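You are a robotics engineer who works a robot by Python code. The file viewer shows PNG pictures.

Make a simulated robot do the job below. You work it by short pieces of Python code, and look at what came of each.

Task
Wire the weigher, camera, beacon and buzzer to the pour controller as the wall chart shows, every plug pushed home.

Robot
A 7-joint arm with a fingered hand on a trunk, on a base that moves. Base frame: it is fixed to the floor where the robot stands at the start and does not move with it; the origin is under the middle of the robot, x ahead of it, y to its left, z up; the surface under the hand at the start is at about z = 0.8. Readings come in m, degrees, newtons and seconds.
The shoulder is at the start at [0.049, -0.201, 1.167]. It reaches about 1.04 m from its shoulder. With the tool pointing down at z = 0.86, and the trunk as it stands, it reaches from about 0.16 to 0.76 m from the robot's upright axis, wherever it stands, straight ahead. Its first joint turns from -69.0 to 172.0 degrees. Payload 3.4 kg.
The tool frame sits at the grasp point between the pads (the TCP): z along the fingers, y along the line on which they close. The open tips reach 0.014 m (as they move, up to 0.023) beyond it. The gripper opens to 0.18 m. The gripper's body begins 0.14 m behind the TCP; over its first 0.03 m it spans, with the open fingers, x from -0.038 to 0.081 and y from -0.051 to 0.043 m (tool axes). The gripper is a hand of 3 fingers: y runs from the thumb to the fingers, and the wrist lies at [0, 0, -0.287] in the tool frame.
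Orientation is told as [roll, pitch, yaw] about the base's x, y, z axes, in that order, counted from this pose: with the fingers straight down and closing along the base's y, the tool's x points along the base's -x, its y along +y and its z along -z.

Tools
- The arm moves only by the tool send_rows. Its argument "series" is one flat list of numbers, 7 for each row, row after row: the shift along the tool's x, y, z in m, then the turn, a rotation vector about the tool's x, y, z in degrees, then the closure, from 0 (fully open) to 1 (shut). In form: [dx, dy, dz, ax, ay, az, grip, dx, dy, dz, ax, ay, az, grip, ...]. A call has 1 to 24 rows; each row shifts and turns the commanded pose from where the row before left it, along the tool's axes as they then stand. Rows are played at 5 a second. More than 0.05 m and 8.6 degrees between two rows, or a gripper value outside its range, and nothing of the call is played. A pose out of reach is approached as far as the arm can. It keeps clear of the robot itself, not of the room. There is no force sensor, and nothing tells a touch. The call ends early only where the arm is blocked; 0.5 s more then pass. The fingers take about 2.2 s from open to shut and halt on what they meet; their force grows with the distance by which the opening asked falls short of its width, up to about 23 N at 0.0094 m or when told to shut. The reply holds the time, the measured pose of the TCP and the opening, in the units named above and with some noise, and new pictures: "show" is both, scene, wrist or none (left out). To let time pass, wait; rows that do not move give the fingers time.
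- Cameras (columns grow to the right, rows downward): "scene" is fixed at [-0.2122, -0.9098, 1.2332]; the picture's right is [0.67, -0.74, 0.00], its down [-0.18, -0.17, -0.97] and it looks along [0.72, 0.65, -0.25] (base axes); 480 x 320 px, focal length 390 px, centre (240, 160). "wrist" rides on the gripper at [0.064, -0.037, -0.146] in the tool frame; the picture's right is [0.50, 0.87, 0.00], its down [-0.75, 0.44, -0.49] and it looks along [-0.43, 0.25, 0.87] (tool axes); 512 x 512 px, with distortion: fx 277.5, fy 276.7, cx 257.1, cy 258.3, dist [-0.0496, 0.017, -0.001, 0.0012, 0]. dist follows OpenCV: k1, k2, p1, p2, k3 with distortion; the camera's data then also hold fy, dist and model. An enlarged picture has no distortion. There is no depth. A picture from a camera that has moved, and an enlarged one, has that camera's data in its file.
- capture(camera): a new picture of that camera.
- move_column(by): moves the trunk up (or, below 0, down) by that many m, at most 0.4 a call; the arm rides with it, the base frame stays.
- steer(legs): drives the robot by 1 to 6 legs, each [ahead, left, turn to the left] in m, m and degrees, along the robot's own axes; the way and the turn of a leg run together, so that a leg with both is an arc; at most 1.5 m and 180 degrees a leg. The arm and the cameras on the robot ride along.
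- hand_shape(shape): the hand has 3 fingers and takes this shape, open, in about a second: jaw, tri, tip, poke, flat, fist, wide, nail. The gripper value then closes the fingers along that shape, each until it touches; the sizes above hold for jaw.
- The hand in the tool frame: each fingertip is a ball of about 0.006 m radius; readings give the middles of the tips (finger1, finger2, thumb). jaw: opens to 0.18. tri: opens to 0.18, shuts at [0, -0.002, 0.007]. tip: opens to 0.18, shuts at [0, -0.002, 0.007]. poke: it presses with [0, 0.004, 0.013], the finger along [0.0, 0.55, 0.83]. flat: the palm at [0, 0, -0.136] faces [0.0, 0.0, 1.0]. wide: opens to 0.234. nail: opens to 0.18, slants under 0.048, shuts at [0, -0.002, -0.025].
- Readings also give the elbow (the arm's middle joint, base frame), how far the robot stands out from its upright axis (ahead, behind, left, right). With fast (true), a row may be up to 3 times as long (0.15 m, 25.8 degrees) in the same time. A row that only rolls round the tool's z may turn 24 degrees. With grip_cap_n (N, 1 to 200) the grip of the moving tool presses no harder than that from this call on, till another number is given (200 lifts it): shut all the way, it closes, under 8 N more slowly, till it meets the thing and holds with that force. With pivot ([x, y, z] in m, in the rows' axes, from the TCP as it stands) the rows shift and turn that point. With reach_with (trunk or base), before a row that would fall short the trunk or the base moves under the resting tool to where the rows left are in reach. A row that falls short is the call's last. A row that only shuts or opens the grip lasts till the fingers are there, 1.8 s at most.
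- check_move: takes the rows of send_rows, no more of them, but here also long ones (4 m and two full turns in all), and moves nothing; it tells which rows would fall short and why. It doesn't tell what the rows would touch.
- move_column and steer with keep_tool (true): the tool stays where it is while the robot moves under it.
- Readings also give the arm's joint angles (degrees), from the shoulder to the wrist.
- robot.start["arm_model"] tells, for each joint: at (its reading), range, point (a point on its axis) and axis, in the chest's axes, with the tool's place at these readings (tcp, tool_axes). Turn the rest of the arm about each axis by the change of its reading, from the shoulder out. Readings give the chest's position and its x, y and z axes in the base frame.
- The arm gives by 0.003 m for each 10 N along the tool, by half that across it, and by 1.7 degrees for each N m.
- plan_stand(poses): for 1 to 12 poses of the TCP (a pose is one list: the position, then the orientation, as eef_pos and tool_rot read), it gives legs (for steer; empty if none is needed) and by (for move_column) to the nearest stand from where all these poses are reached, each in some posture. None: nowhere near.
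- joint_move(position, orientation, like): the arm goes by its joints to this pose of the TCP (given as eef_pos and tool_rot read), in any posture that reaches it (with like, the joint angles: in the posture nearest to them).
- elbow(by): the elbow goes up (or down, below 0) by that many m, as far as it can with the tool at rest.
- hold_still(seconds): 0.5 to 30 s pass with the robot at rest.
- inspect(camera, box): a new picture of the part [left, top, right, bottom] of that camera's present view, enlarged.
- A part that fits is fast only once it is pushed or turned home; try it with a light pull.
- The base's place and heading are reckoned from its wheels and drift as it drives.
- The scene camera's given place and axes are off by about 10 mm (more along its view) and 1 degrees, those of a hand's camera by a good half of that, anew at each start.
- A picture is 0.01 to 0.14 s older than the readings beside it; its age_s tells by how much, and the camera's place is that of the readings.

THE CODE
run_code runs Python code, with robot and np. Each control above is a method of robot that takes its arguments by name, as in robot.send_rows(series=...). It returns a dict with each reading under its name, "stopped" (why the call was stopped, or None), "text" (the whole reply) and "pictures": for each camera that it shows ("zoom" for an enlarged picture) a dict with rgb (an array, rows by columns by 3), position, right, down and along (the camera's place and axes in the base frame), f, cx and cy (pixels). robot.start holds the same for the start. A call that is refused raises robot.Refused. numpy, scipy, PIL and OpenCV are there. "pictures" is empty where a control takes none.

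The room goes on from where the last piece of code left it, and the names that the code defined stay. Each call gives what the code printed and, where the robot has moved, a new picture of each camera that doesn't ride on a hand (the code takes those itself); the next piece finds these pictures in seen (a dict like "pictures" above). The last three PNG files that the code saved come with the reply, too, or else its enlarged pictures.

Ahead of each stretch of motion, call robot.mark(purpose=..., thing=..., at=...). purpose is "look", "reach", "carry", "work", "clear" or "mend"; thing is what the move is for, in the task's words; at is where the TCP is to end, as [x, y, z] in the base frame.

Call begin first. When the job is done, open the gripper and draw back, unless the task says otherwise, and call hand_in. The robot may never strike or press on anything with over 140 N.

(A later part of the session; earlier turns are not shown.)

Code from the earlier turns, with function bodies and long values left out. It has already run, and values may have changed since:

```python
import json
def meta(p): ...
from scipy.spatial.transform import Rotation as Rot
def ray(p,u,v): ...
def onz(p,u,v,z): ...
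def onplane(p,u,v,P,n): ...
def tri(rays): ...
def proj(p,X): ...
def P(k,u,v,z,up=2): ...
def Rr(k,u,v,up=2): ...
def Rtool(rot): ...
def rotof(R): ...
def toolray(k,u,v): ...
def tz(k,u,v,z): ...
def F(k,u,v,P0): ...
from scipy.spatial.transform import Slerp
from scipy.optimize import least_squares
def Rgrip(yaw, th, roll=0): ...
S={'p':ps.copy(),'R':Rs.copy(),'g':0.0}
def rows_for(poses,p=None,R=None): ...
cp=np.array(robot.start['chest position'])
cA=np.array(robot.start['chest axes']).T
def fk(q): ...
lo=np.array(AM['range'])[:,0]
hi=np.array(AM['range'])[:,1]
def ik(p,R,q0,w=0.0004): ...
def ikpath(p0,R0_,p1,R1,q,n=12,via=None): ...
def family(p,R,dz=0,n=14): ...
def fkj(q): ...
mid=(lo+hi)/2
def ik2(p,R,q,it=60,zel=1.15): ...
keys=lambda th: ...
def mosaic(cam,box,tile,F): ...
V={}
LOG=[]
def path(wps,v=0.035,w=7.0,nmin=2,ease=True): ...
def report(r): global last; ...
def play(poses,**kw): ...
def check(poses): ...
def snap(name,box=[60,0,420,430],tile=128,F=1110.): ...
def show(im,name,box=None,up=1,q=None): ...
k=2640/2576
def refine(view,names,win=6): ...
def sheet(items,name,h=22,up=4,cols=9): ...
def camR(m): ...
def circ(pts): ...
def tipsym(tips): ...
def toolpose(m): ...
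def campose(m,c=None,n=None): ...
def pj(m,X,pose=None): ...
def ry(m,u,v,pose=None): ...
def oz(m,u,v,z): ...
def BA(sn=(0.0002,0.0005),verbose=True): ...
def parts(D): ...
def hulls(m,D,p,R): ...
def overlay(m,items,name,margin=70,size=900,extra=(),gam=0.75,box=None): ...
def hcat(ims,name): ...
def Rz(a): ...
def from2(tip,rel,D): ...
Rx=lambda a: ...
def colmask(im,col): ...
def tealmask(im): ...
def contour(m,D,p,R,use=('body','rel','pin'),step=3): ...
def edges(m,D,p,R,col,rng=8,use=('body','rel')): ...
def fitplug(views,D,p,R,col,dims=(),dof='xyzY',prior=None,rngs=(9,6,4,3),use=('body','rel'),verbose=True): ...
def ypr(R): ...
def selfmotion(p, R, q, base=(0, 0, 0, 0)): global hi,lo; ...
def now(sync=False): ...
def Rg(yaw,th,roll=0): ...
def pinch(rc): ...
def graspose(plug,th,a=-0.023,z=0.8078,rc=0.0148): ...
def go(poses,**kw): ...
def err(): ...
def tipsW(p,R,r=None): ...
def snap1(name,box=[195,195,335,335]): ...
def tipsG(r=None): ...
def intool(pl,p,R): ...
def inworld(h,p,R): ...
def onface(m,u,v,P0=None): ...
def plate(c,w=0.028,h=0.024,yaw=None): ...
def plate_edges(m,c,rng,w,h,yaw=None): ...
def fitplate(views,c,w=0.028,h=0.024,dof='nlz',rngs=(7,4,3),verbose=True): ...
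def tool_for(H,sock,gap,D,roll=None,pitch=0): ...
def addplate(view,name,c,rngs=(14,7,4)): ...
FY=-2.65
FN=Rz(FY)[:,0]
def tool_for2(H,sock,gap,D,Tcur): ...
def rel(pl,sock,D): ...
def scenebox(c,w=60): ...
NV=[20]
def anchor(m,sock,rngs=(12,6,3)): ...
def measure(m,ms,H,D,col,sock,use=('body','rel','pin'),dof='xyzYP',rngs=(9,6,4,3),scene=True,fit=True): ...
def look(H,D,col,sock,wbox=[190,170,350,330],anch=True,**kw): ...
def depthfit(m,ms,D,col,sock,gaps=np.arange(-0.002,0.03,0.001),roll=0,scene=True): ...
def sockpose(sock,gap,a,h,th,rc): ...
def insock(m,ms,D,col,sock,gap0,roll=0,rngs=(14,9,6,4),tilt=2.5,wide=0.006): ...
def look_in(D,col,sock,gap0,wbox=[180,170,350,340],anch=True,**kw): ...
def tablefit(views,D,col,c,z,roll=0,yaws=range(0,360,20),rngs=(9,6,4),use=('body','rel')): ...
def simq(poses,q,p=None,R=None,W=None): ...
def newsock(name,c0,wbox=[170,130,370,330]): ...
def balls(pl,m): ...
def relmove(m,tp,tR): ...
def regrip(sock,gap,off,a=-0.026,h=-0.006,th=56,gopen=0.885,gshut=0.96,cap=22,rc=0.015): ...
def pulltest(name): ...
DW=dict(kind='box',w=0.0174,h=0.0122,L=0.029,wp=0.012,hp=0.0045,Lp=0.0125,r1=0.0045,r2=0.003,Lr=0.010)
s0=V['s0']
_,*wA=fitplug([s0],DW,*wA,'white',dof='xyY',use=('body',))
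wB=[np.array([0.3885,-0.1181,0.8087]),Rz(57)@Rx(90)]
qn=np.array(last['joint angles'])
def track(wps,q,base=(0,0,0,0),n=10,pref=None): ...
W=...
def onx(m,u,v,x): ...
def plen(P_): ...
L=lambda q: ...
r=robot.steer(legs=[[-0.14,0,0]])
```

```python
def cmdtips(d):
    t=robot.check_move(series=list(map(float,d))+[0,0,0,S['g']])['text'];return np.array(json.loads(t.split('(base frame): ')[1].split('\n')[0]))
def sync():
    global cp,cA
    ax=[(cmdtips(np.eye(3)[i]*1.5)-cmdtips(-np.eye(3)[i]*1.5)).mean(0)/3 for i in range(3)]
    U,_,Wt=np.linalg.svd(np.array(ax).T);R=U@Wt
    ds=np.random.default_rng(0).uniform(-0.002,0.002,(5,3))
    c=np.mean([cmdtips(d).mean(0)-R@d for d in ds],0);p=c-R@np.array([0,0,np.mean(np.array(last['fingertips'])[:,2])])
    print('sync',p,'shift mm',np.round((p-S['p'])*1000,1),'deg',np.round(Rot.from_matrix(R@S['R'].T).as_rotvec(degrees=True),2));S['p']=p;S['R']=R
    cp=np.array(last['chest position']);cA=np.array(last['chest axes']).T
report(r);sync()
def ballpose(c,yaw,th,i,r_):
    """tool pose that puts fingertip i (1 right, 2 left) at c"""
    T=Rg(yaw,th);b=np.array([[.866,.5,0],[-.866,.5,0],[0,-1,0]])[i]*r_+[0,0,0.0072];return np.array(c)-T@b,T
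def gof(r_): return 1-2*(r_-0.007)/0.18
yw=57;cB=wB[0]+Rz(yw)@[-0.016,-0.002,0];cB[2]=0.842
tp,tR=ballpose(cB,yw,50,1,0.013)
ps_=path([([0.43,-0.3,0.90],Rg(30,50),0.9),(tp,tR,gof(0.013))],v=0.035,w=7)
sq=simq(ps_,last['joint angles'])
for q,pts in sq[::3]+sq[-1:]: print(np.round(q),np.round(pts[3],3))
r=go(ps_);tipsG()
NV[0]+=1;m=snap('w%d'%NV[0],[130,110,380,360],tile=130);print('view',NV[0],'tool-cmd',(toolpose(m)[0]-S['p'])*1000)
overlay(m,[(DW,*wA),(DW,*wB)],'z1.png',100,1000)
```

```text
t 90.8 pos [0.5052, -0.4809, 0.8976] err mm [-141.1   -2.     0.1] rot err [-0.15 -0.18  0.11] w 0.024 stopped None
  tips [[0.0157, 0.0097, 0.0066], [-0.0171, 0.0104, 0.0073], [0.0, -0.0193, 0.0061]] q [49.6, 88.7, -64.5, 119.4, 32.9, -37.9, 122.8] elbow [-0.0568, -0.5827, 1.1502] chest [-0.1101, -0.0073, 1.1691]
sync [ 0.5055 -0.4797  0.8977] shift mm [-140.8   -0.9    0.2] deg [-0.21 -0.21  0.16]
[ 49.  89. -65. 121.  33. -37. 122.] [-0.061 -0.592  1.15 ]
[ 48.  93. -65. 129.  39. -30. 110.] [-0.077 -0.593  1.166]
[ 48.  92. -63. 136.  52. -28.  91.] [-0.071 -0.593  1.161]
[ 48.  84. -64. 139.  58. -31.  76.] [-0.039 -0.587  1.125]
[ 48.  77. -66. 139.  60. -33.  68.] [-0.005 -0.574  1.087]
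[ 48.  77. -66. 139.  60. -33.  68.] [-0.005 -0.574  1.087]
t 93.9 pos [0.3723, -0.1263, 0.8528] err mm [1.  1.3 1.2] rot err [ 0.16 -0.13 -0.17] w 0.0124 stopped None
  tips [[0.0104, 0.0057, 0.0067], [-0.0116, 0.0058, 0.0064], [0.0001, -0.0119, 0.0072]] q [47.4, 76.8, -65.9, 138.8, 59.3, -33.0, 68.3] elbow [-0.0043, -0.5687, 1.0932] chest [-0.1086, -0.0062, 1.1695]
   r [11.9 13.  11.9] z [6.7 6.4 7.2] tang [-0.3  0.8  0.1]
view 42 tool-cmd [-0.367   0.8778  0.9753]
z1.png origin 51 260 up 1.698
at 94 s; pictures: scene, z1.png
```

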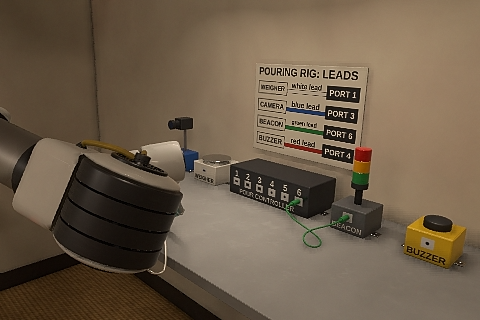

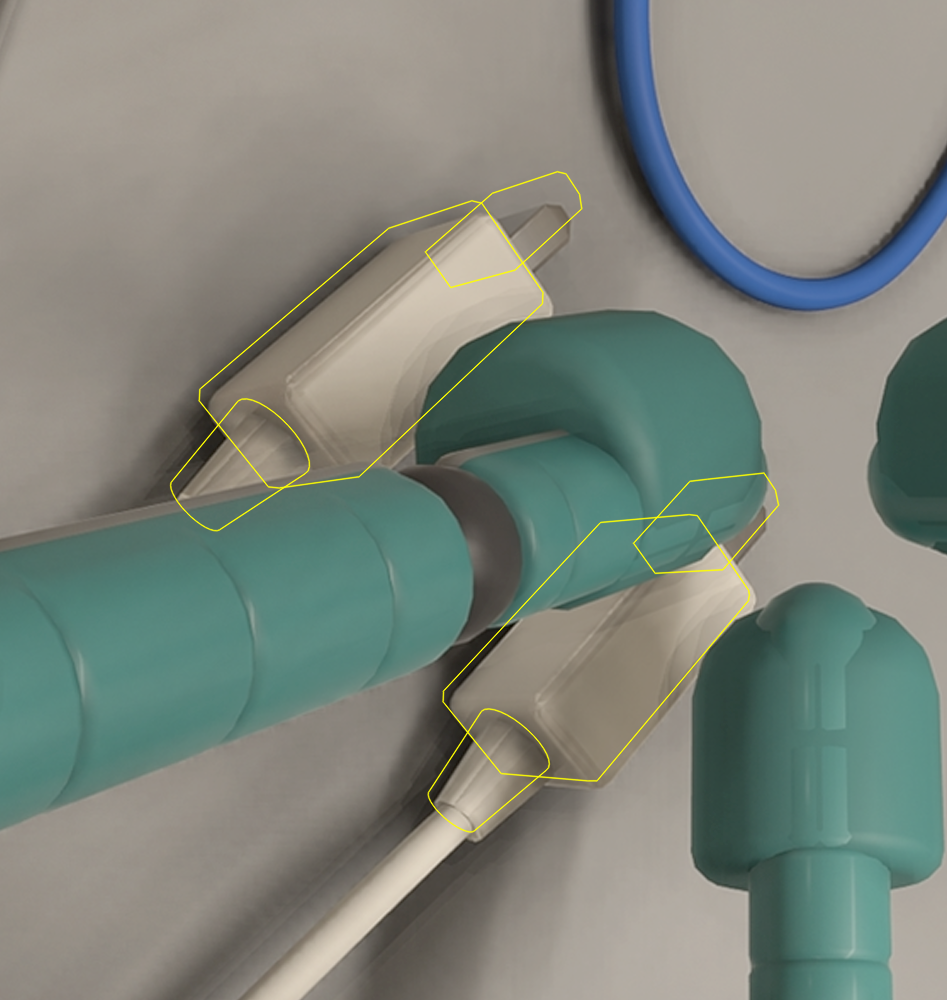

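```python
def px(o,up,u,v): return np.array([o[0]+u/up,o[1]+v/up])
o_,up_=(51,260),1.698
def boxpts(x,L,W_,Hh): 
    R=Rz(x[2]);c=np.array([x[0],x[1],0.8]);f=lambda a,l,h:c+R@np.array([a*L,l*W_/2,h*Hh])
    return {'RLT':f(-1,1,1),'FLT':f(0,1,1),'FRT':f(0,-1,1),'RRT':f(-1,-1,1),'RLB':f(-1,1,0),'FLB':f(0,1,0)}
oA={'RLT':(287,378),'FLT':(488,209),'FRT':(556,311),'RLB':(206,405)};oB={'RLT':(535,701),'RRT':(603,791),'FRT':(758,600),'FLT':(718,543),'RLB':(447,703)}
def f(x):
    res=[]
    for xx,ob in((x[:3],oA),(x[3:6],oB)):
        B_=boxpts(xx,*x[6:]);res+=[pj(m,B_[n])-px(o_,up_,*q) for n,q in ob.items()]
    return np.ravel(res)
s=least_squares(f,[*wA[0][:2],57,*wB[0][:2],57,0.029,0.012,0.0174]);print(s.x,np.round(s.fun,1))
x=s.x;Ht=x[8]
wA1=[np.array([x[0],x[1],0.8+Ht/2]),Rz(x[2])@Rx(90)];wB1=[np.array([x[3],x[4],0.8+Ht/2]),Rz(x[5])@Rx(90)]
print((np.array([oz(m,*px(o_,up_,*q),0.8+Ht/2+0.006) for q in[(549,205),(572,228),(510,240),(535,272)]])-wA1[0])@Rz(x[2])*1000)
DW.update(L=x[6],h=x[7],w=x[8],Lp=0.0095,hp=0.0042,wp=0.012)
overlay(m,[(DW,*wA1),(DW,*wB1)],'z1.png',40,900)
```

```text
[ 0.3563 -0.0975 55.3601  0.3905 -0.1197 54.0871  0.0283  0.011   0.0171] [ 0.4  2.4  2.4  2.2 -1.6 -2.6 -1.2 -2.2  3.4  2.6 -2.6 -1.8  2.1  6.7 -3.7 -7.   0.7 -0.5]
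[[ 8.039   1.8881  6.    ]
 [ 8.9222 -1.4228  6.    ]
 [ 1.7322  1.7375  6.    ]
 [ 2.1489 -2.3398  6.    ]]
z1.png origin 115 339 up 1.996
at 94 s; pictures: z1.png
```

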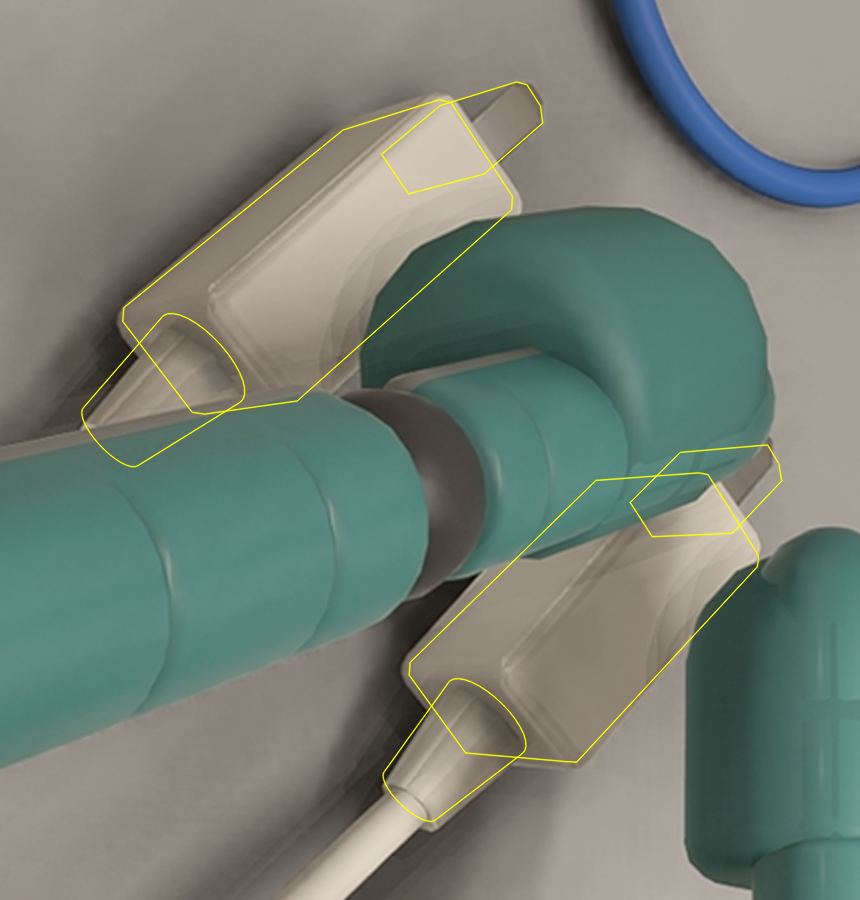

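```python
DW.update(L=0.029,h=0.0122,w=0.0174,Lp=0.0098,hp=0.0042,wp=0.012)
_,*wB1=fitplug([m],DW,wB1[0],wB1[1],'white',dof='xyY',use=('body',),rngs=(5,4,3));_,*wA1=fitplug([m],DW,wA1[0],wA1[1],'white',dof='xyY',use=('body',),rngs=(5,4,3))
offp=toolpose(m)[0]-S['p']
def tipover(pl,side,offp,th=50,zoff=0.001,pre=0.0025):
    """side -1: roll to the plug's right with the right fingertip; +1: to its left with the left one"""
    yw=ypr(pl[1])[0];i=1 if side<0 else 2;base=np.array([pl[0][0]-offp[0],pl[0][1]-offp[1],0]);z0=0.8232-pre-zoff
    at=lambda l,z,r_=0.013:(*ballpose(base+Rz(yw)@[-0.0165,side*l,0]+[0,0,z],yw,th,i,r_),gof(r_))
    poses=path([at(0.002,z0)],v=0.008,w=5)
    poses+=[at(l,z0+dz) for l,dz in[(0.0045,0.0002),(0.0075,0.0006),(0.011,0.0008),(0.0145,0.0009),(0.018,0.0015),(0.0215,0.003)]]
    poses+=[at(0.026,z0+0.008,0.015),at(0.030,z0+0.012,0.019),at(0.033,z0+0.014,0.021)]
    return poses
ps_=tipover(wB1,-1,offp)
robot.mark(purpose='work',thing='tip the first white plug onto its flat side',at=ps_[-1][0].tolist())
r=go(ps_,grip_cap_n=2);tipsG()
NV[0]+=1;m=snap('w%d'%NV[0],[130,130,360,360],tile=130);print('view',NV[0],'tool-cmd',(toolpose(m)[0]-S['p'])*1000)
yw=ypr(wB1[1])[0];wBf=[wB1[0]+Rz(yw)@[0,-0.0148,0]+[0,0,-0.0026],Rz(yw)]
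overlay(m,[(DW,*wA1),(DW,*wBf)],'z1.png',100,1000)
```

```text
fit n [70] med 0.47 p [ 0.3894 -0.1187  0.8086] yaw 57.2 pitch(up) -0.0 roll 90.0 {}
fit n [92] med 0.18 p [ 0.3566 -0.097   0.8086] yaw 56.3 pitch(up) -0.0 roll 90.0 {}
t 98.1 pos [0.3933, -0.1394, 0.8466] err mm [-0.6  1.   0.2] rot err [ 0.15 -0.06  0.1 ] w 0.0282 stopped None
  tips [[0.0183, 0.0102, 0.0069], [-0.0185, 0.0102, 0.0073], [0.0004, -0.0199, 0.0076]] q [49.5, 75.7, -65.6, 134.4, 67.3, -32.9, 60.9] elbow [0.0049, -0.5673, 1.0905] chest [-0.1085, -0.0062, 1.1695]
   r [21.  21.1 19.9] z [6.9 7.3 7.6] tang [-0.3  0.4  0.4]
view 43 tool-cmd [-0.5352  0.4647 -0.4141]
z1.png origin -48 51 up 1.473
at 98 s; pictures: scene, z1.png
```

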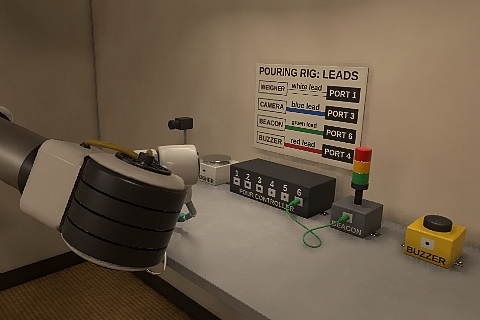

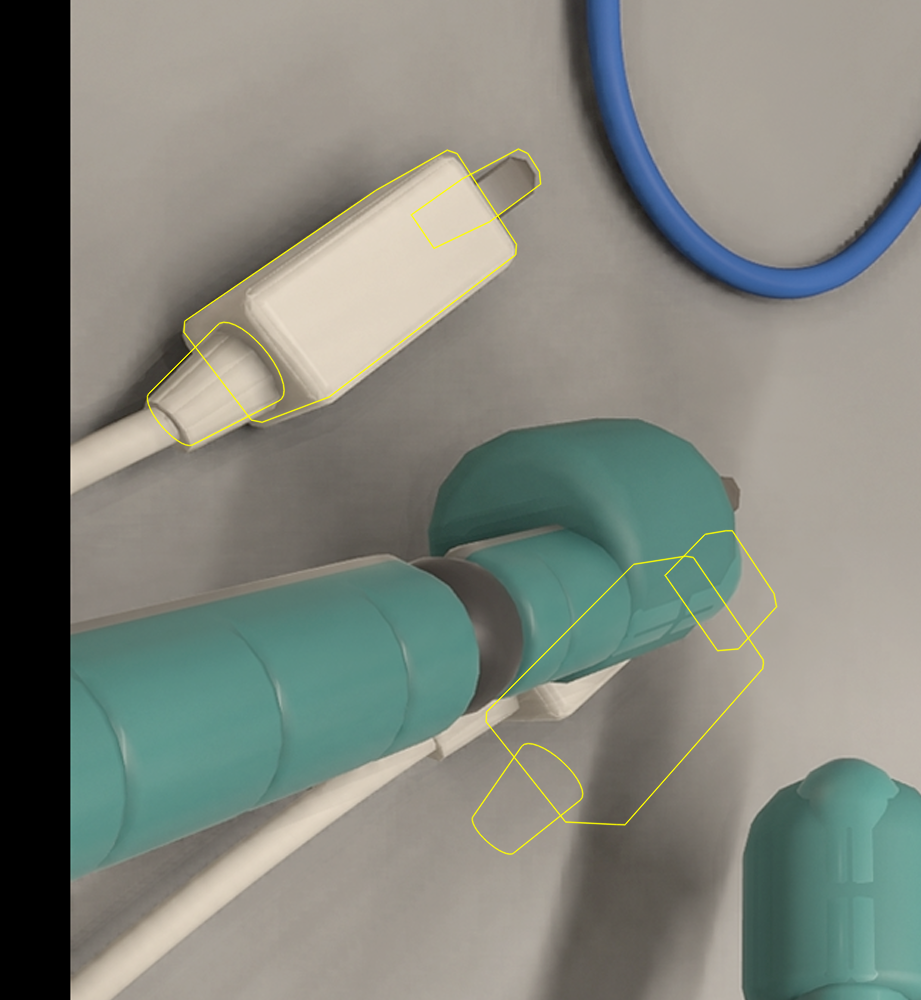

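```python
a=overlay(m,[(DW,*wB1)],None,60,800)
ms=mosaic('scene',[140,195,200,235],60,2340.)
hcat([a,overlay(ms,[(DW,*wB1)],None,100,700)],'z1.png')
```

```text
at 98 s; pictures: z1.png
```

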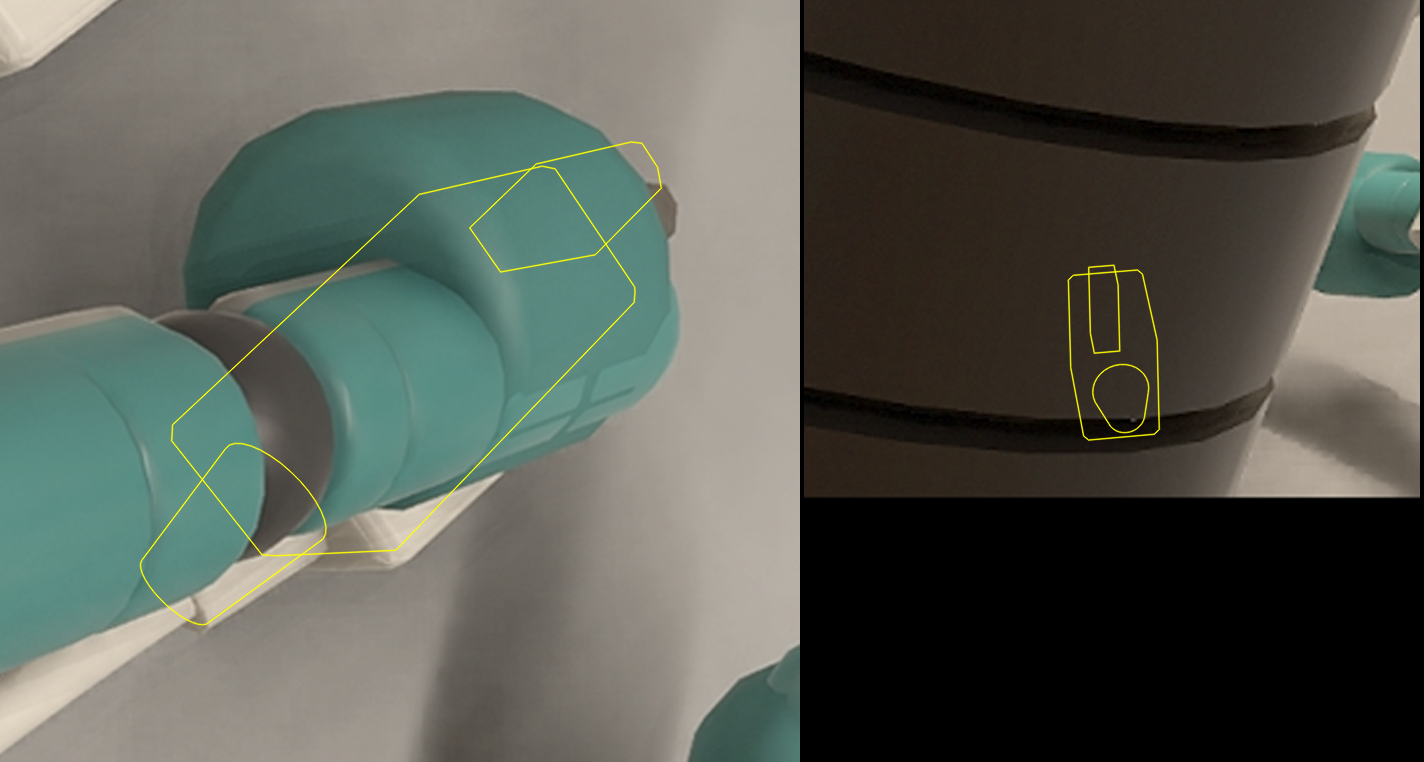

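```python
wB2=[np.array([0.3912,-0.1205,0.8087]),Rz(53.5)@Rx(90)]
yw=53.5;base=np.array([wB2[0][0]+0.0005,wB2[0][1]-0.0005,0]);z0=0.8185
at=lambda l,z,r_=0.013:(*ballpose(base+Rz(yw)@[-0.0155,-l,0]+[0,0,z],yw,50,1,r_),gof(r_))
robot.mark(purpose='mend',thing='tip the first white plug onto its flat side',at=at(0.02,z0)[0].tolist())
ps_=path([at(0.004,0.831),at(0.001,z0)],v=0.01)
r=go(ps_,grip_cap_n=20);tipsG();print(tipsW(S['p'],S['R']))
NV[0]+=1;m=snap1('w%d'%NV[0],[190,190,340,340]);print((toolpose(m)[0]-S['p'])*1000);a=overlay(m,[(DW,*wB2)],None,80,640)
r=go([at(l,z0+dz) for l,dz in[(0.004,0.0002),(0.007,0.0005),(0.010,0.0007),(0.012,0.0007)]]);tipsG();print(tipsW(S['p'],S['R']))
NV[0]+=1;m=snap1('w%d'%NV[0],[190,190,340,340]);print((toolpose(m)[0]-S['p'])*1000)
def tipped(pl,phi,side=-1):
    yw=ypr(pl[1])[0];piv=np.array([pl[0][0],pl[0][1],0.8])+Rz(yw)@[0,side*0.0061,0];Q=Rz(yw)@Rx(-side*phi)@Rz(-yw);return piv+Q@(pl[0]-piv),Q@pl[1]
b=overlay(m,[(DW,*wB2)],None,80,640);c=overlay(m,[(DW,*tipped(wB2,28))],None,80,640);hcat([a,b,c],'z1.png')
```

```text
t 99.9 pos [0.3734, -0.1283, 0.8303] err mm [-0.   0.1  2.2] rot err [ 0.06 -0.23  0.06] w 0.0118 stopped None
  tips [[0.0115, 0.006, 0.0071], [-0.0066, 0.0064, 0.0065], [-0.0003, -0.0124, 0.007]] q [42.0, 75.4, -65.6, 137.7, 48.3, -31.6, 76.0] elbow [-0.0062, -0.5641, 1.0748] chest [-0.1091, -0.0061, 1.1696]
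   r [13.   9.2 12.4] z [7.1 6.5 7. ] tang [-0.6 -2.2 -0.3]
[[ 0.3812 -0.117   0.8335]
 [ 0.3825 -0.131   0.822 ]
 [ 0.3656 -0.1212  0.8187]]
[ 0.0695 -0.7503  2.0224]
t 102.4 pos [0.3823, -0.1349, 0.8304] err mm [0.  0.1 1.6] rot err [ 0.05 -0.15 -0.07] w 0.0123 stopped None
  tips [[0.0115, 0.006, 0.0071], [-0.0111, 0.007, 0.0089], [-0.0005, -0.0129, 0.0081]] q [43.0, 75.5, -65.6, 136.5, 51.3, -31.4, 73.7] elbow [-0.0059, -0.5663, 1.0756] chest [-0.1086, -0.0062, 1.1695]
   r [13.  13.1 12.9] z [7.1 8.9 8.1] tang [-0.6 -0.5 -0.5]
[[ 0.39   -0.1236  0.8342]
 [ 0.3933 -0.1396  0.8184]
 [ 0.3746 -0.127   0.8183]]
[-1.565  -0.3734  0.7868]
at 102 s; pictures: scene, z1.png
```

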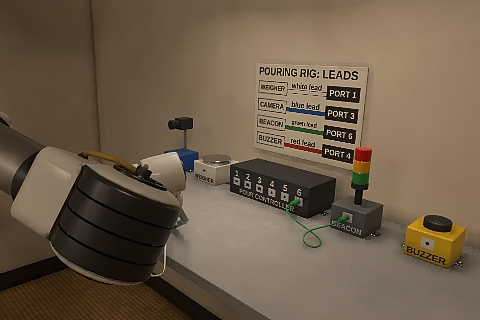

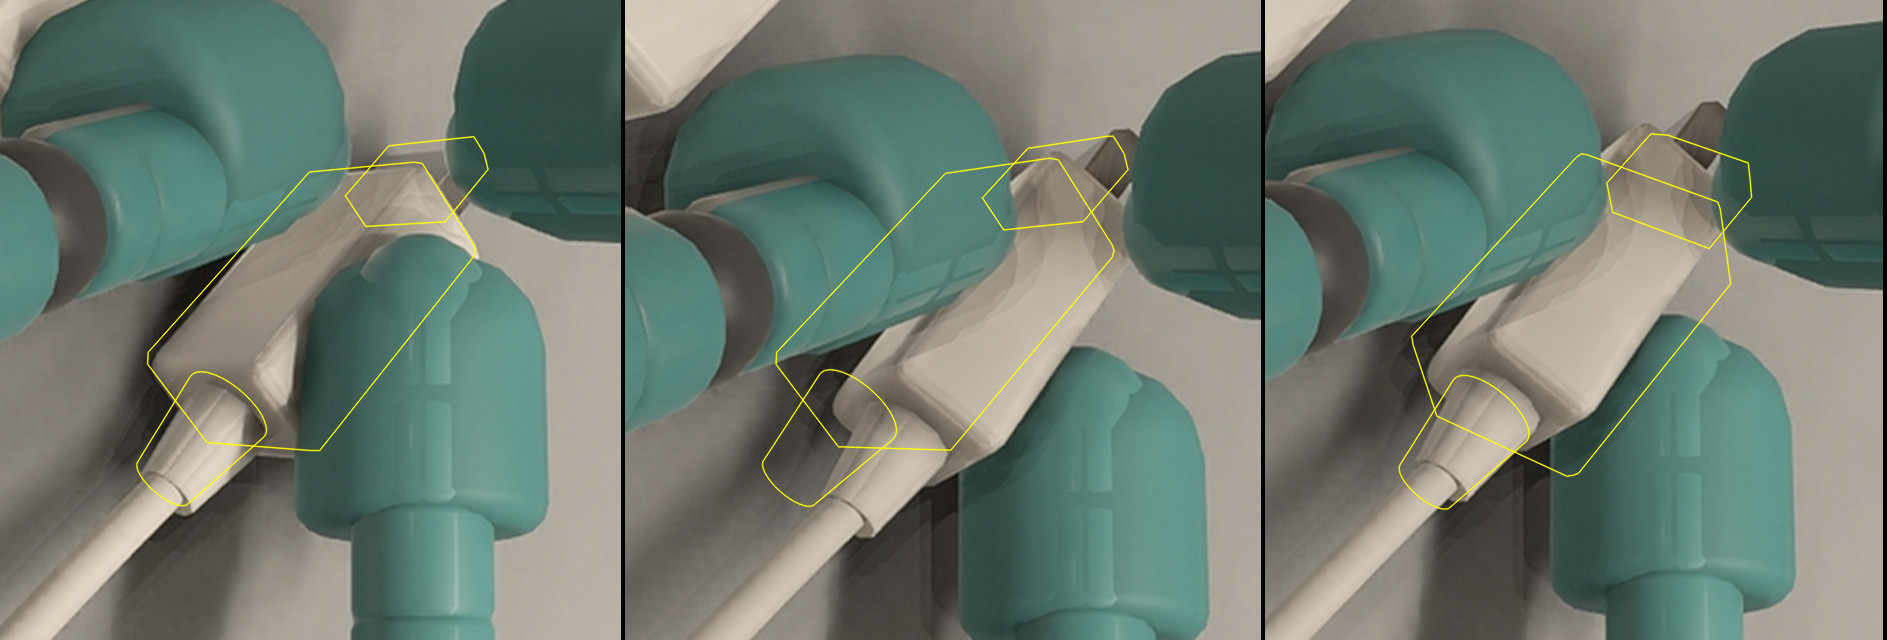

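```python
pl0=tipped([wB2[0]+Rz(yw)@[0,-0.008,0],wB2[1]],25,+1)
_,*pl=fitplug([m],DW,*pl0,'white',dof='xyYO',use=('body','rel','pin'),rngs=(12,8,5,3))
print('in old plug frame',(pl[0]-wB2[0])@Rz(yw)*1000);print((tipsW(*toolpose(m))-pl[0])@Rz(ypr(pl[1])[0])*1000)
def wire(m,D,pl,name=None,margin=70,size=800):
    L,w,h=D['L'],D['w']/2,D['h']/2;E=[]
    for sy in(-1,1):
        for sz in(-1,1): E.append([[0,sy*w,sz*h],[-L,sy*w,sz*h]])
    for x in(0,-L): E.append([[x,w,h],[x,-w,h],[x,-w,-h],[x,w,-h]])
    return overlay(m,[(D,*pl)],name,margin,size,extra=[np.array(e)@pl[1].T+pl[0] for e in E])
a=wire(m,DW,pl)
m44=V['w%d'%(NV[0]-1)];_,*pl44=fitplug([m44],DW,*wB2,'white',dof='xyYO',use=('body','rel','pin'),rngs=(8,5,3));print((tipsW(*toolpose(m44),r=LOG[-2])-pl44[0])@Rz(ypr(pl44[1])[0])*1000)
hcat([wire(m44,DW,pl44),a],'z1.png')
```

```text
fit n [107] med 0.31 p [ 0.3939 -0.1208  0.8105] yaw 58.8 pitch(up) 0.3 roll 72.9 {}
in old plug frame [ 1.3651 -2.3012  1.7628]
[[ -5.5253   2.9497  24.5075]
 [-17.4781  -8.1366   8.7207]
 [-16.4786  14.4024   8.6623]]
fit n [112] med 0.33 p [ 0.3916 -0.1212  0.8087] yaw 54.0 pitch(up) 0.0 roll 92.4 {}
[[ -3.3634  10.3384  26.8328]
 [-13.8105   1.0224  15.335 ]
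 [-15.8002  20.4695  11.9837]]
at 102 s; pictures: z1.png
```

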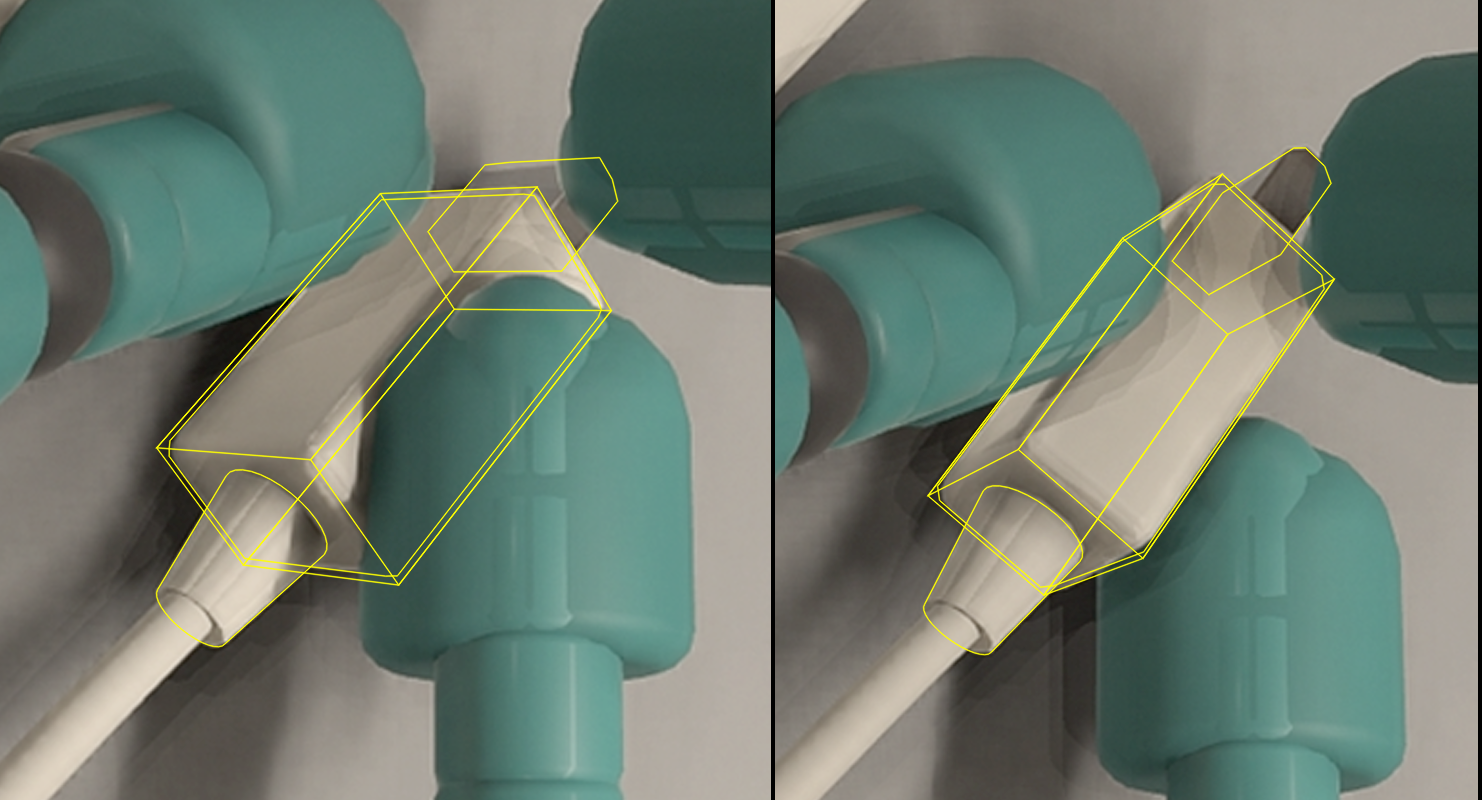

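```python
offp=toolpose(m)[0]-S['p'];print(offp)
yw=57.;cU=pl[0]+Rz(yw)@[0,-0.0026,0]   # where it will stand once released
def sweep(front,yw,side,th=50,r_=0.021,a=-0.0165,zoff=0.001):
    """push the top of an upright plug over to `side` (-1 right) with the other side's fingertip"""
    i=2 if side<0 else 1;piv=np.array([front[0],front[1],0.8-zoff])+Rz(yw)@[a,side*0.0061,0]
    return lambda x,z,r2=r_:(*ballpose(piv+Rz(yw)@[0,side*x,0]+[0,0,z],yw,th,i,r2),gof(r2))
SW=[(-0.018,0.014),(-0.0152,0.0164),(-0.0122,0.0186),(-0.009,0.0202),(-0.0055,0.0213),(-0.002,0.0218),(0.002,0.022),(0.004,0.023)]
at=sweep(cU-offp*[0.5,0.5,0],yw,-1)
ps_=[at(-0.0235,0.018,0.017),at(-0.024,0.0165),at(-0.022,0.0135)]+[at(*q) for q in SW]+[at(0.0,0.024),at(-0.005,0.024),at(-0.0095,0.0225)]
print(np.round(rows_for(ps_)[:3],4))
r=go(ps_);tipsG()
NV[0]+=1;m=snap1('w%d'%NV[0],[180,180,340,340]);print((toolpose(m)[0]-S['p'])*1000)
wBf=[np.r_[(cU+Rz(yw)@[0,-0.0148,0])[:2],0.8061],Rz(yw)]
wire(m,DW,wBf,'z1.png',120)
```

```text
[-0.0016 -0.0004  0.0008]
[[-0.0003  0.0025  0.0023  2.3219  1.3406 -2.2498  0.8889]
 [-0.0007  0.003   0.001   0.      0.      0.      0.8444]
 [-0.003   0.0006  0.0019  0.      0.      0.      0.8444]]
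t 106.0 pos [0.4007, -0.1417, 0.8355] err mm [-0.2  1.2  1.3] rot err [ 0.14  0.01 -0.34] w 0.0277 stopped None
  tips [[0.0175, 0.0094, 0.0066], [-0.0172, 0.0101, 0.0063], [0.0003, -0.0209, 0.0084]] q [48.5, 74.6, -65.7, 132.8, 65.9, -32.4, 61.0] elbow [0.0079, -0.5652, 1.0825] chest [-0.1084, -0.0062, 1.1695]
   r [19.9 19.9 20.9] z [6.6 6.3 8.4] tang [-0.6 -0.1  0.3]
[-0.8672  2.3734  1.4833]
z1.png origin -25 91 up 1.695
at 106 s; pictures: scene, z1.png
```

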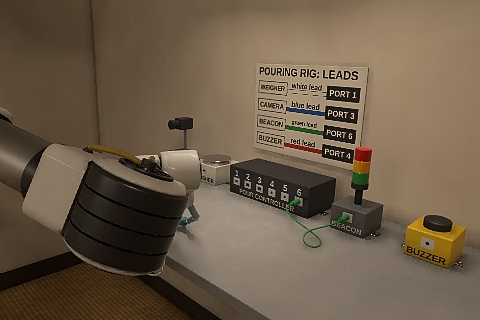

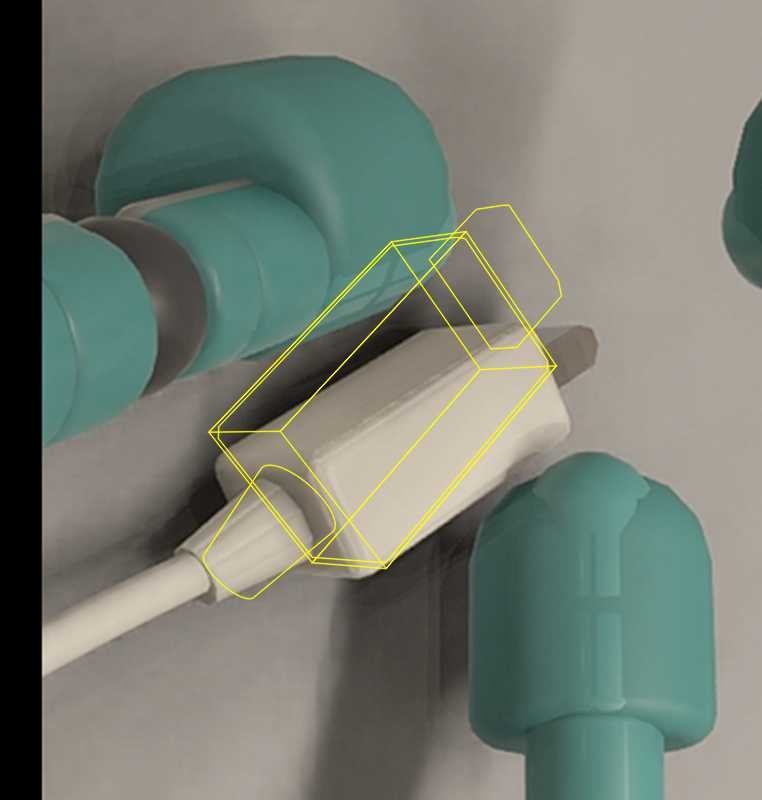

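```python
_,*pl=fitplug([m],DW,wBf[0]+Rz(57)@[0,-0.009,0]+[0,0,0.0026],Rz(39)@Rx(90),'white',dof='xyYO',use=('body','rel','pin'),rngs=(14,8,5,3))
ims=[wire(m,DW,pl,size=600)]
offp=toolpose(m)[0]-S['p'];yw=ypr(pl[1])[0];plU=[pl[0]-offp*[1,1,0],pl[1]]
at=sweep(plU[0],yw,+1,a=-0.018)
def peek(pl0,dof='xyYO',rngs=(12,8,5,3)):
    NV[0]+=1;m=snap1('w%d'%NV[0],[185,185,345,345]);o=toolpose(m)[0]-S['p'];m['position']=m['position']-o+[0,0,0.001]
    _,*pl=fitplug([m],DW,*pl0,'white',dof=dof,use=('body','rel','pin'),rngs=rngs)
    print('   moved',np.round((pl[0]-pl[1][:,0]*0.015-plU[0]+plU[1][:,0]*0.015)@Rz(yw)*1000,1),'balls',np.round((tipsW(*toolpose(m))-pl[0])@Rz(ypr(pl[1])[0])*1000,1).tolist());ims.append(wire(m,DW,pl,size=600));return pl,m
r=go(path([at(-0.023,0.016)],v=0.006,w=6)+[at(-0.021,0.0135),at(-0.018,0.014),at(-0.0152,0.0162),at(-0.013,0.0178)]);tipsG()
pl,m=peek(tipped(plU,12,+1));hcat(ims,'z1.png')
```

```text
fit n [206] med 0.34 p [ 0.4117 -0.1373  0.8087] yaw 42.0 pitch(up) 0.1 roll 92.5 {}
t 108.6 pos [0.3935, -0.1422, 0.8308] err mm [0.9 0.3 1.3] rot err [-0.17 -0.07 -0.15] w 0.0277 stopped None
  tips [[0.0175, 0.0094, 0.0066], [-0.0172, 0.0101, 0.0063], [0.0003, -0.0209, 0.0084]] q [36.5, 73.3, -63.0, 138.1, 29.3, -37.1, 96.8] elbow [-0.0093, -0.5609, 1.0585] chest [-0.1088, -0.0061, 1.1698]
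   r [19.9 19.9 20.9] z [6.6 6.3 8.4] tang [-0.6 -0.1  0.3]
fit n [174] med 0.3 p [ 0.4104 -0.1365  0.8098] yaw 41.7 pitch(up) 0.1 roll 70.9 {}
   moved [0.5 3.9 1.1] balls [[0.5, 8.1, 31.7], [-18.7, -10.0, 9.1], [-17.6, 25.6, 7.5]]
at 109 s; pictures: scene, z1.png
```

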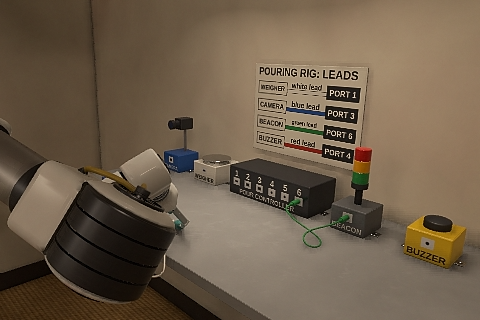

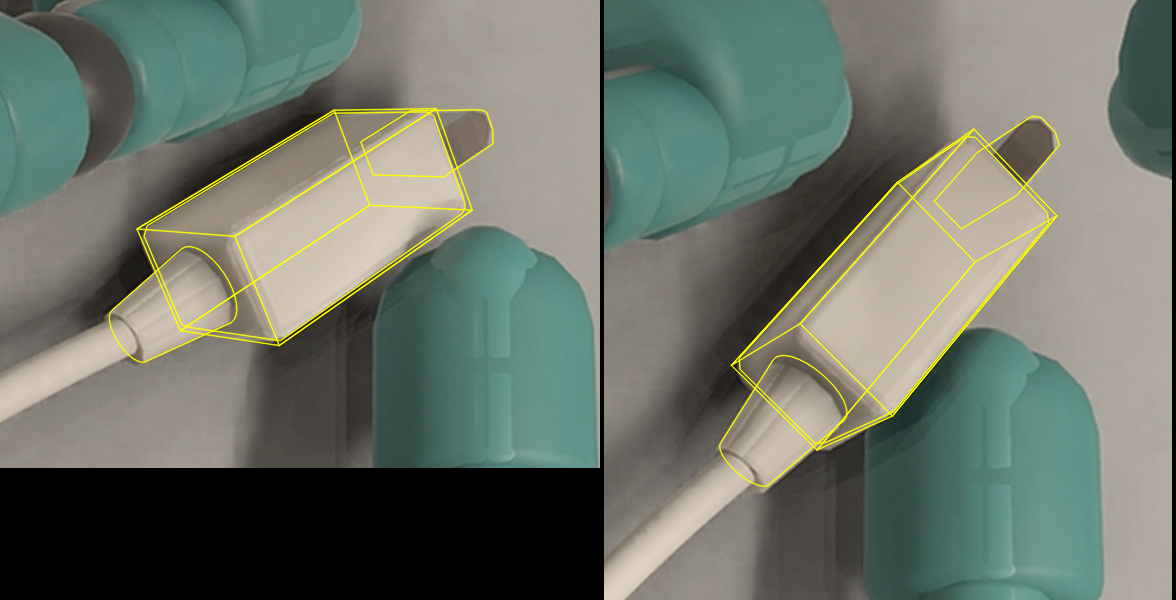

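```python
ims=[]
r=go([at(*q) for q in[(-0.010,0.0192),(-0.007,0.0198),(-0.004,0.020),(-0.0015,0.0198)]]);tipsG()
pl,m=peek(tipped(plU,60,+1),rngs=(16,10,6,3));hcat(ims,'z1.png')
```

```text
t 109.8 pos [0.3847, -0.1329, 0.8316] err mm [-0.2  1.1  0.1] rot err [-0.17 -0.07 -0.15] w 0.0277 stopped None
  tips [[0.0175, 0.0094, 0.0066], [-0.0172, 0.0101, 0.0063], [0.0003, -0.0209, 0.0084]] q [35.7, 72.8, -62.9, 139.4, 27.4, -38.5, 98.2] elbow [-0.0056, -0.5599, 1.0569] chest [-0.1088, -0.0061, 1.1698]
   r [19.9 19.9 20.9] z [6.6 6.3 8.4] tang [-0.6 -0.1  0.3]
fit n [34] med 0.41 p [ 0.4096 -0.1331  0.8096] yaw 36.8 pitch(up) 1.5 roll -25.5 {}
   moved [2.2 8.3 0.5] balls [[-2.6, 16.3, 33.7], [-20.2, -3.4, 11.3], [-22.2, 32.2, 9.6]]
at 110 s; pictures: scene, z1.png
```

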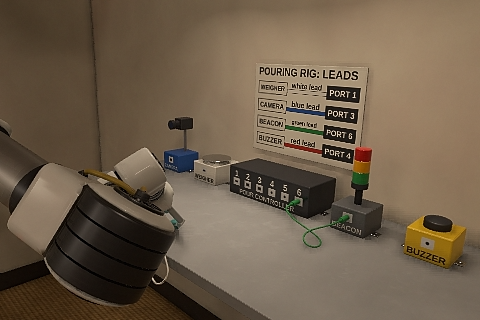

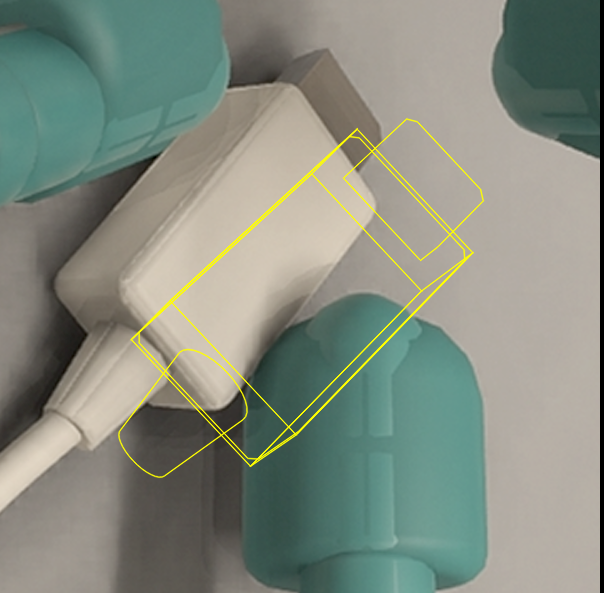

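```python
_,*pl=fitplug([m],DW,*tipped(plU,90,+1),'white',dof='xyYO',use=('body','rel','pin'),rngs=(14,10,6,3))
a=wire(m,DW,pl,size=700)
D2,*pl2=fitplug([m],DW,*pl,'white',dof='xyYO',dims=('w','h','L','Lp','wp'),use=('body','rel','pin'),rngs=(8,6,4,3))
hcat([a,wire(m,D2,pl2,size=700)],'z1.png');print((tipsW(*toolpose(m))-pl[0])@Rz(ypr(pl[1])[0])*1000)
```

```text
fit n [169] med 0.4 p [ 0.3997 -0.1268  0.8061] yaw 44.0 pitch(up) 0.1 roll 0.9 {}
fit n [208] med 0.22 p [ 0.4003 -0.1262  0.8061] yaw 44.1 pitch(up) 0.1 roll 0.4 {'w': np.float64(17.64), 'h': np.float64(12.47), 'L': np.float64(29.73), 'Lp': np.float64(8.97), 'wp': np.float64(12.17)}
[[  2.2022   5.1432  37.2751]
 [-17.7967 -12.1643  14.7992]
 [-15.2105  23.364   13.1511]]
at 110 s; pictures: z1.png
```

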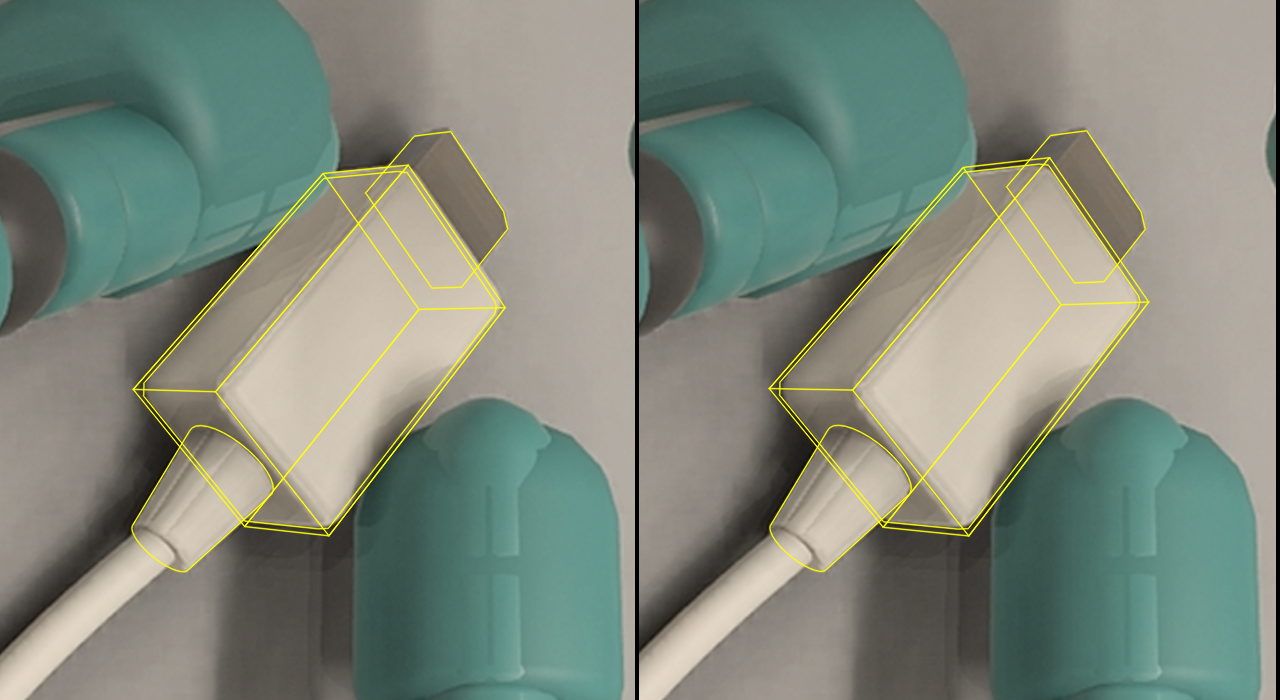

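```python
DW.update(L=0.0296,w=0.0176,h=0.0124,Lp=0.009,wp=0.012)
wBf=[pl2[0].copy(),Rz(44.1)];TH=52
gp,gR=graspose(wBf,TH,a=-0.0215,z=0.8040,rc=0.0165);g=0.96
robot.mark(purpose='reach',thing='white lead, first plug',at=gp.tolist())
r=go(path([(gp+[0,0,0.012],gR,gof(0.0215)),(gp+[0,0,0.0012],gR,gof(0.0205))],v=0.008)+[(gp,gR,gof(0.017)),(gp,gR,g),(gp,gR,g)],grip_cap_n=7);tipsG();print(tipsW(S['p'],S['R']))
H=intool(wBf,gp+[0,0,0.0015],gR)
robot.mark(purpose='carry',thing='white lead, first plug, to port 1',at=[0.69,-0.075,0.853])
r=go(path([(gp+[0,0,0.014],gR,g)],v=0.006));tipsG()
def inhand(H,D,col,rngs=(12,8,5,3),show_=True,dof='xyzYPO'):
    NV[0]+=1;m=snap1('w%d'%NV[0],[195,190,335,330]);p,R=toolpose(m);pl=inworld(H,p,R);tw=tipsW(p,R);midb=(tw[1]+tw[2])/2
    prior=lambda P_,Q:np.array([((midb-P_)@Q[:,1])/0.0004])
    _,*pl=fitplug([m],D,*pl,col,dof=dof,use=('body','rel','pin'),rngs=rngs,prior=prior)
    print('  balls',np.round((tw-pl[0])@pl[1]*1000,1).tolist())
    return intool(pl,p,R),pl,m
H,pl,m=inhand(H,DW,'white');a=wire(m,DW,pl,size=700)
r=go([(S['p'],S['R'],g)]*4,grip_cap_n=18);tipsG()
H,pl,m=inhand(H,DW,'white');hcat([a,wire(m,DW,pl,size=700)],'z1.png')
```

```text
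t 111.9 pos [0.3827, -0.1411, 0.8162] err mm [-1.7  0.5  1.3] rot err [-0.03  0.09  0.12] w 0.0209 stopped None
  tips [[0.0057, 0.0036, 0.0029], [-0.0115, 0.0085, 0.0057], [0.0002, -0.0139, 0.0061]] q [32.4, 74.3, -63.0, 136.4, 25.6, -30.6, 96.4] elbow [-0.02, -0.5636, 1.0589] chest [-0.1105, -0.0054, 1.1689]
   r [ 6.7 14.3 13.9] z [2.9 5.7 6.1] tang [ 0.3 -1.6  0.2]
[[ 0.3892 -0.1373  0.8185]
 [ 0.3942 -0.1503  0.8069]
 [ 0.3764 -0.1324  0.8058]]
t 113.5 pos [0.3831, -0.1411, 0.8297] err mm [-1.3  0.5  0.8] rot err [-0.03  0.09  0.02] w 0.0218 stopped None
  tips [[0.0112, 0.0057, 0.0046], [-0.0144, 0.0067, 0.0065], [-0.0002, -0.0162, 0.0065]] q [33.8, 75.1, -62.6, 137.9, 27.7, -31.8, 96.0] elbow [-0.0207, -0.5634, 1.067] chest [-0.11, -0.0056, 1.1688]
   r [12.6 15.9 16.2] z [4.6 6.5 6.5] tang [-0.7  1.4 -0.2]
fit n [116] med 0.21 p [ 0.3983 -0.1266  0.8164] yaw 42.9 pitch(up) -1.2 roll 3.5 {}
  balls [[-10.4, 2.2, 19.3], [-21.6, -12.8, 1.7], [-21.6, 14.2, 0.8]]
t 114.6 pos [0.3831, -0.1411, 0.8296] err mm [-1.3  0.5  0.7] rot err [-0.03  0.09  0.02] w 0.017 stopped None
  tips [[0.002, 0.0014, 0.003], [-0.0118, 0.0089, 0.0065], [0.0006, -0.0138, 0.0066]] q [33.8, 75.1, -62.6, 137.9, 27.6, -31.8, 96.0] elbow [-0.0207, -0.5634, 1.067] chest [-0.11, -0.0056, 1.1688]
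   r [ 2.4 14.8 13.8] z [3.  6.5 6.6] tang [ 0.2 -1.8  0.6]
fit n [70] med 0.57 p [ 0.4016 -0.1259  0.8126] yaw 41.4 pitch(up) -3.2 roll -1.4 {}
  balls [[-21.2, 0.8, 15.3], [-22.4, -12.5, 6.3], [-23.9, 13.4, 6.3]]
at 115 s; pictures: scene, z1.png
```

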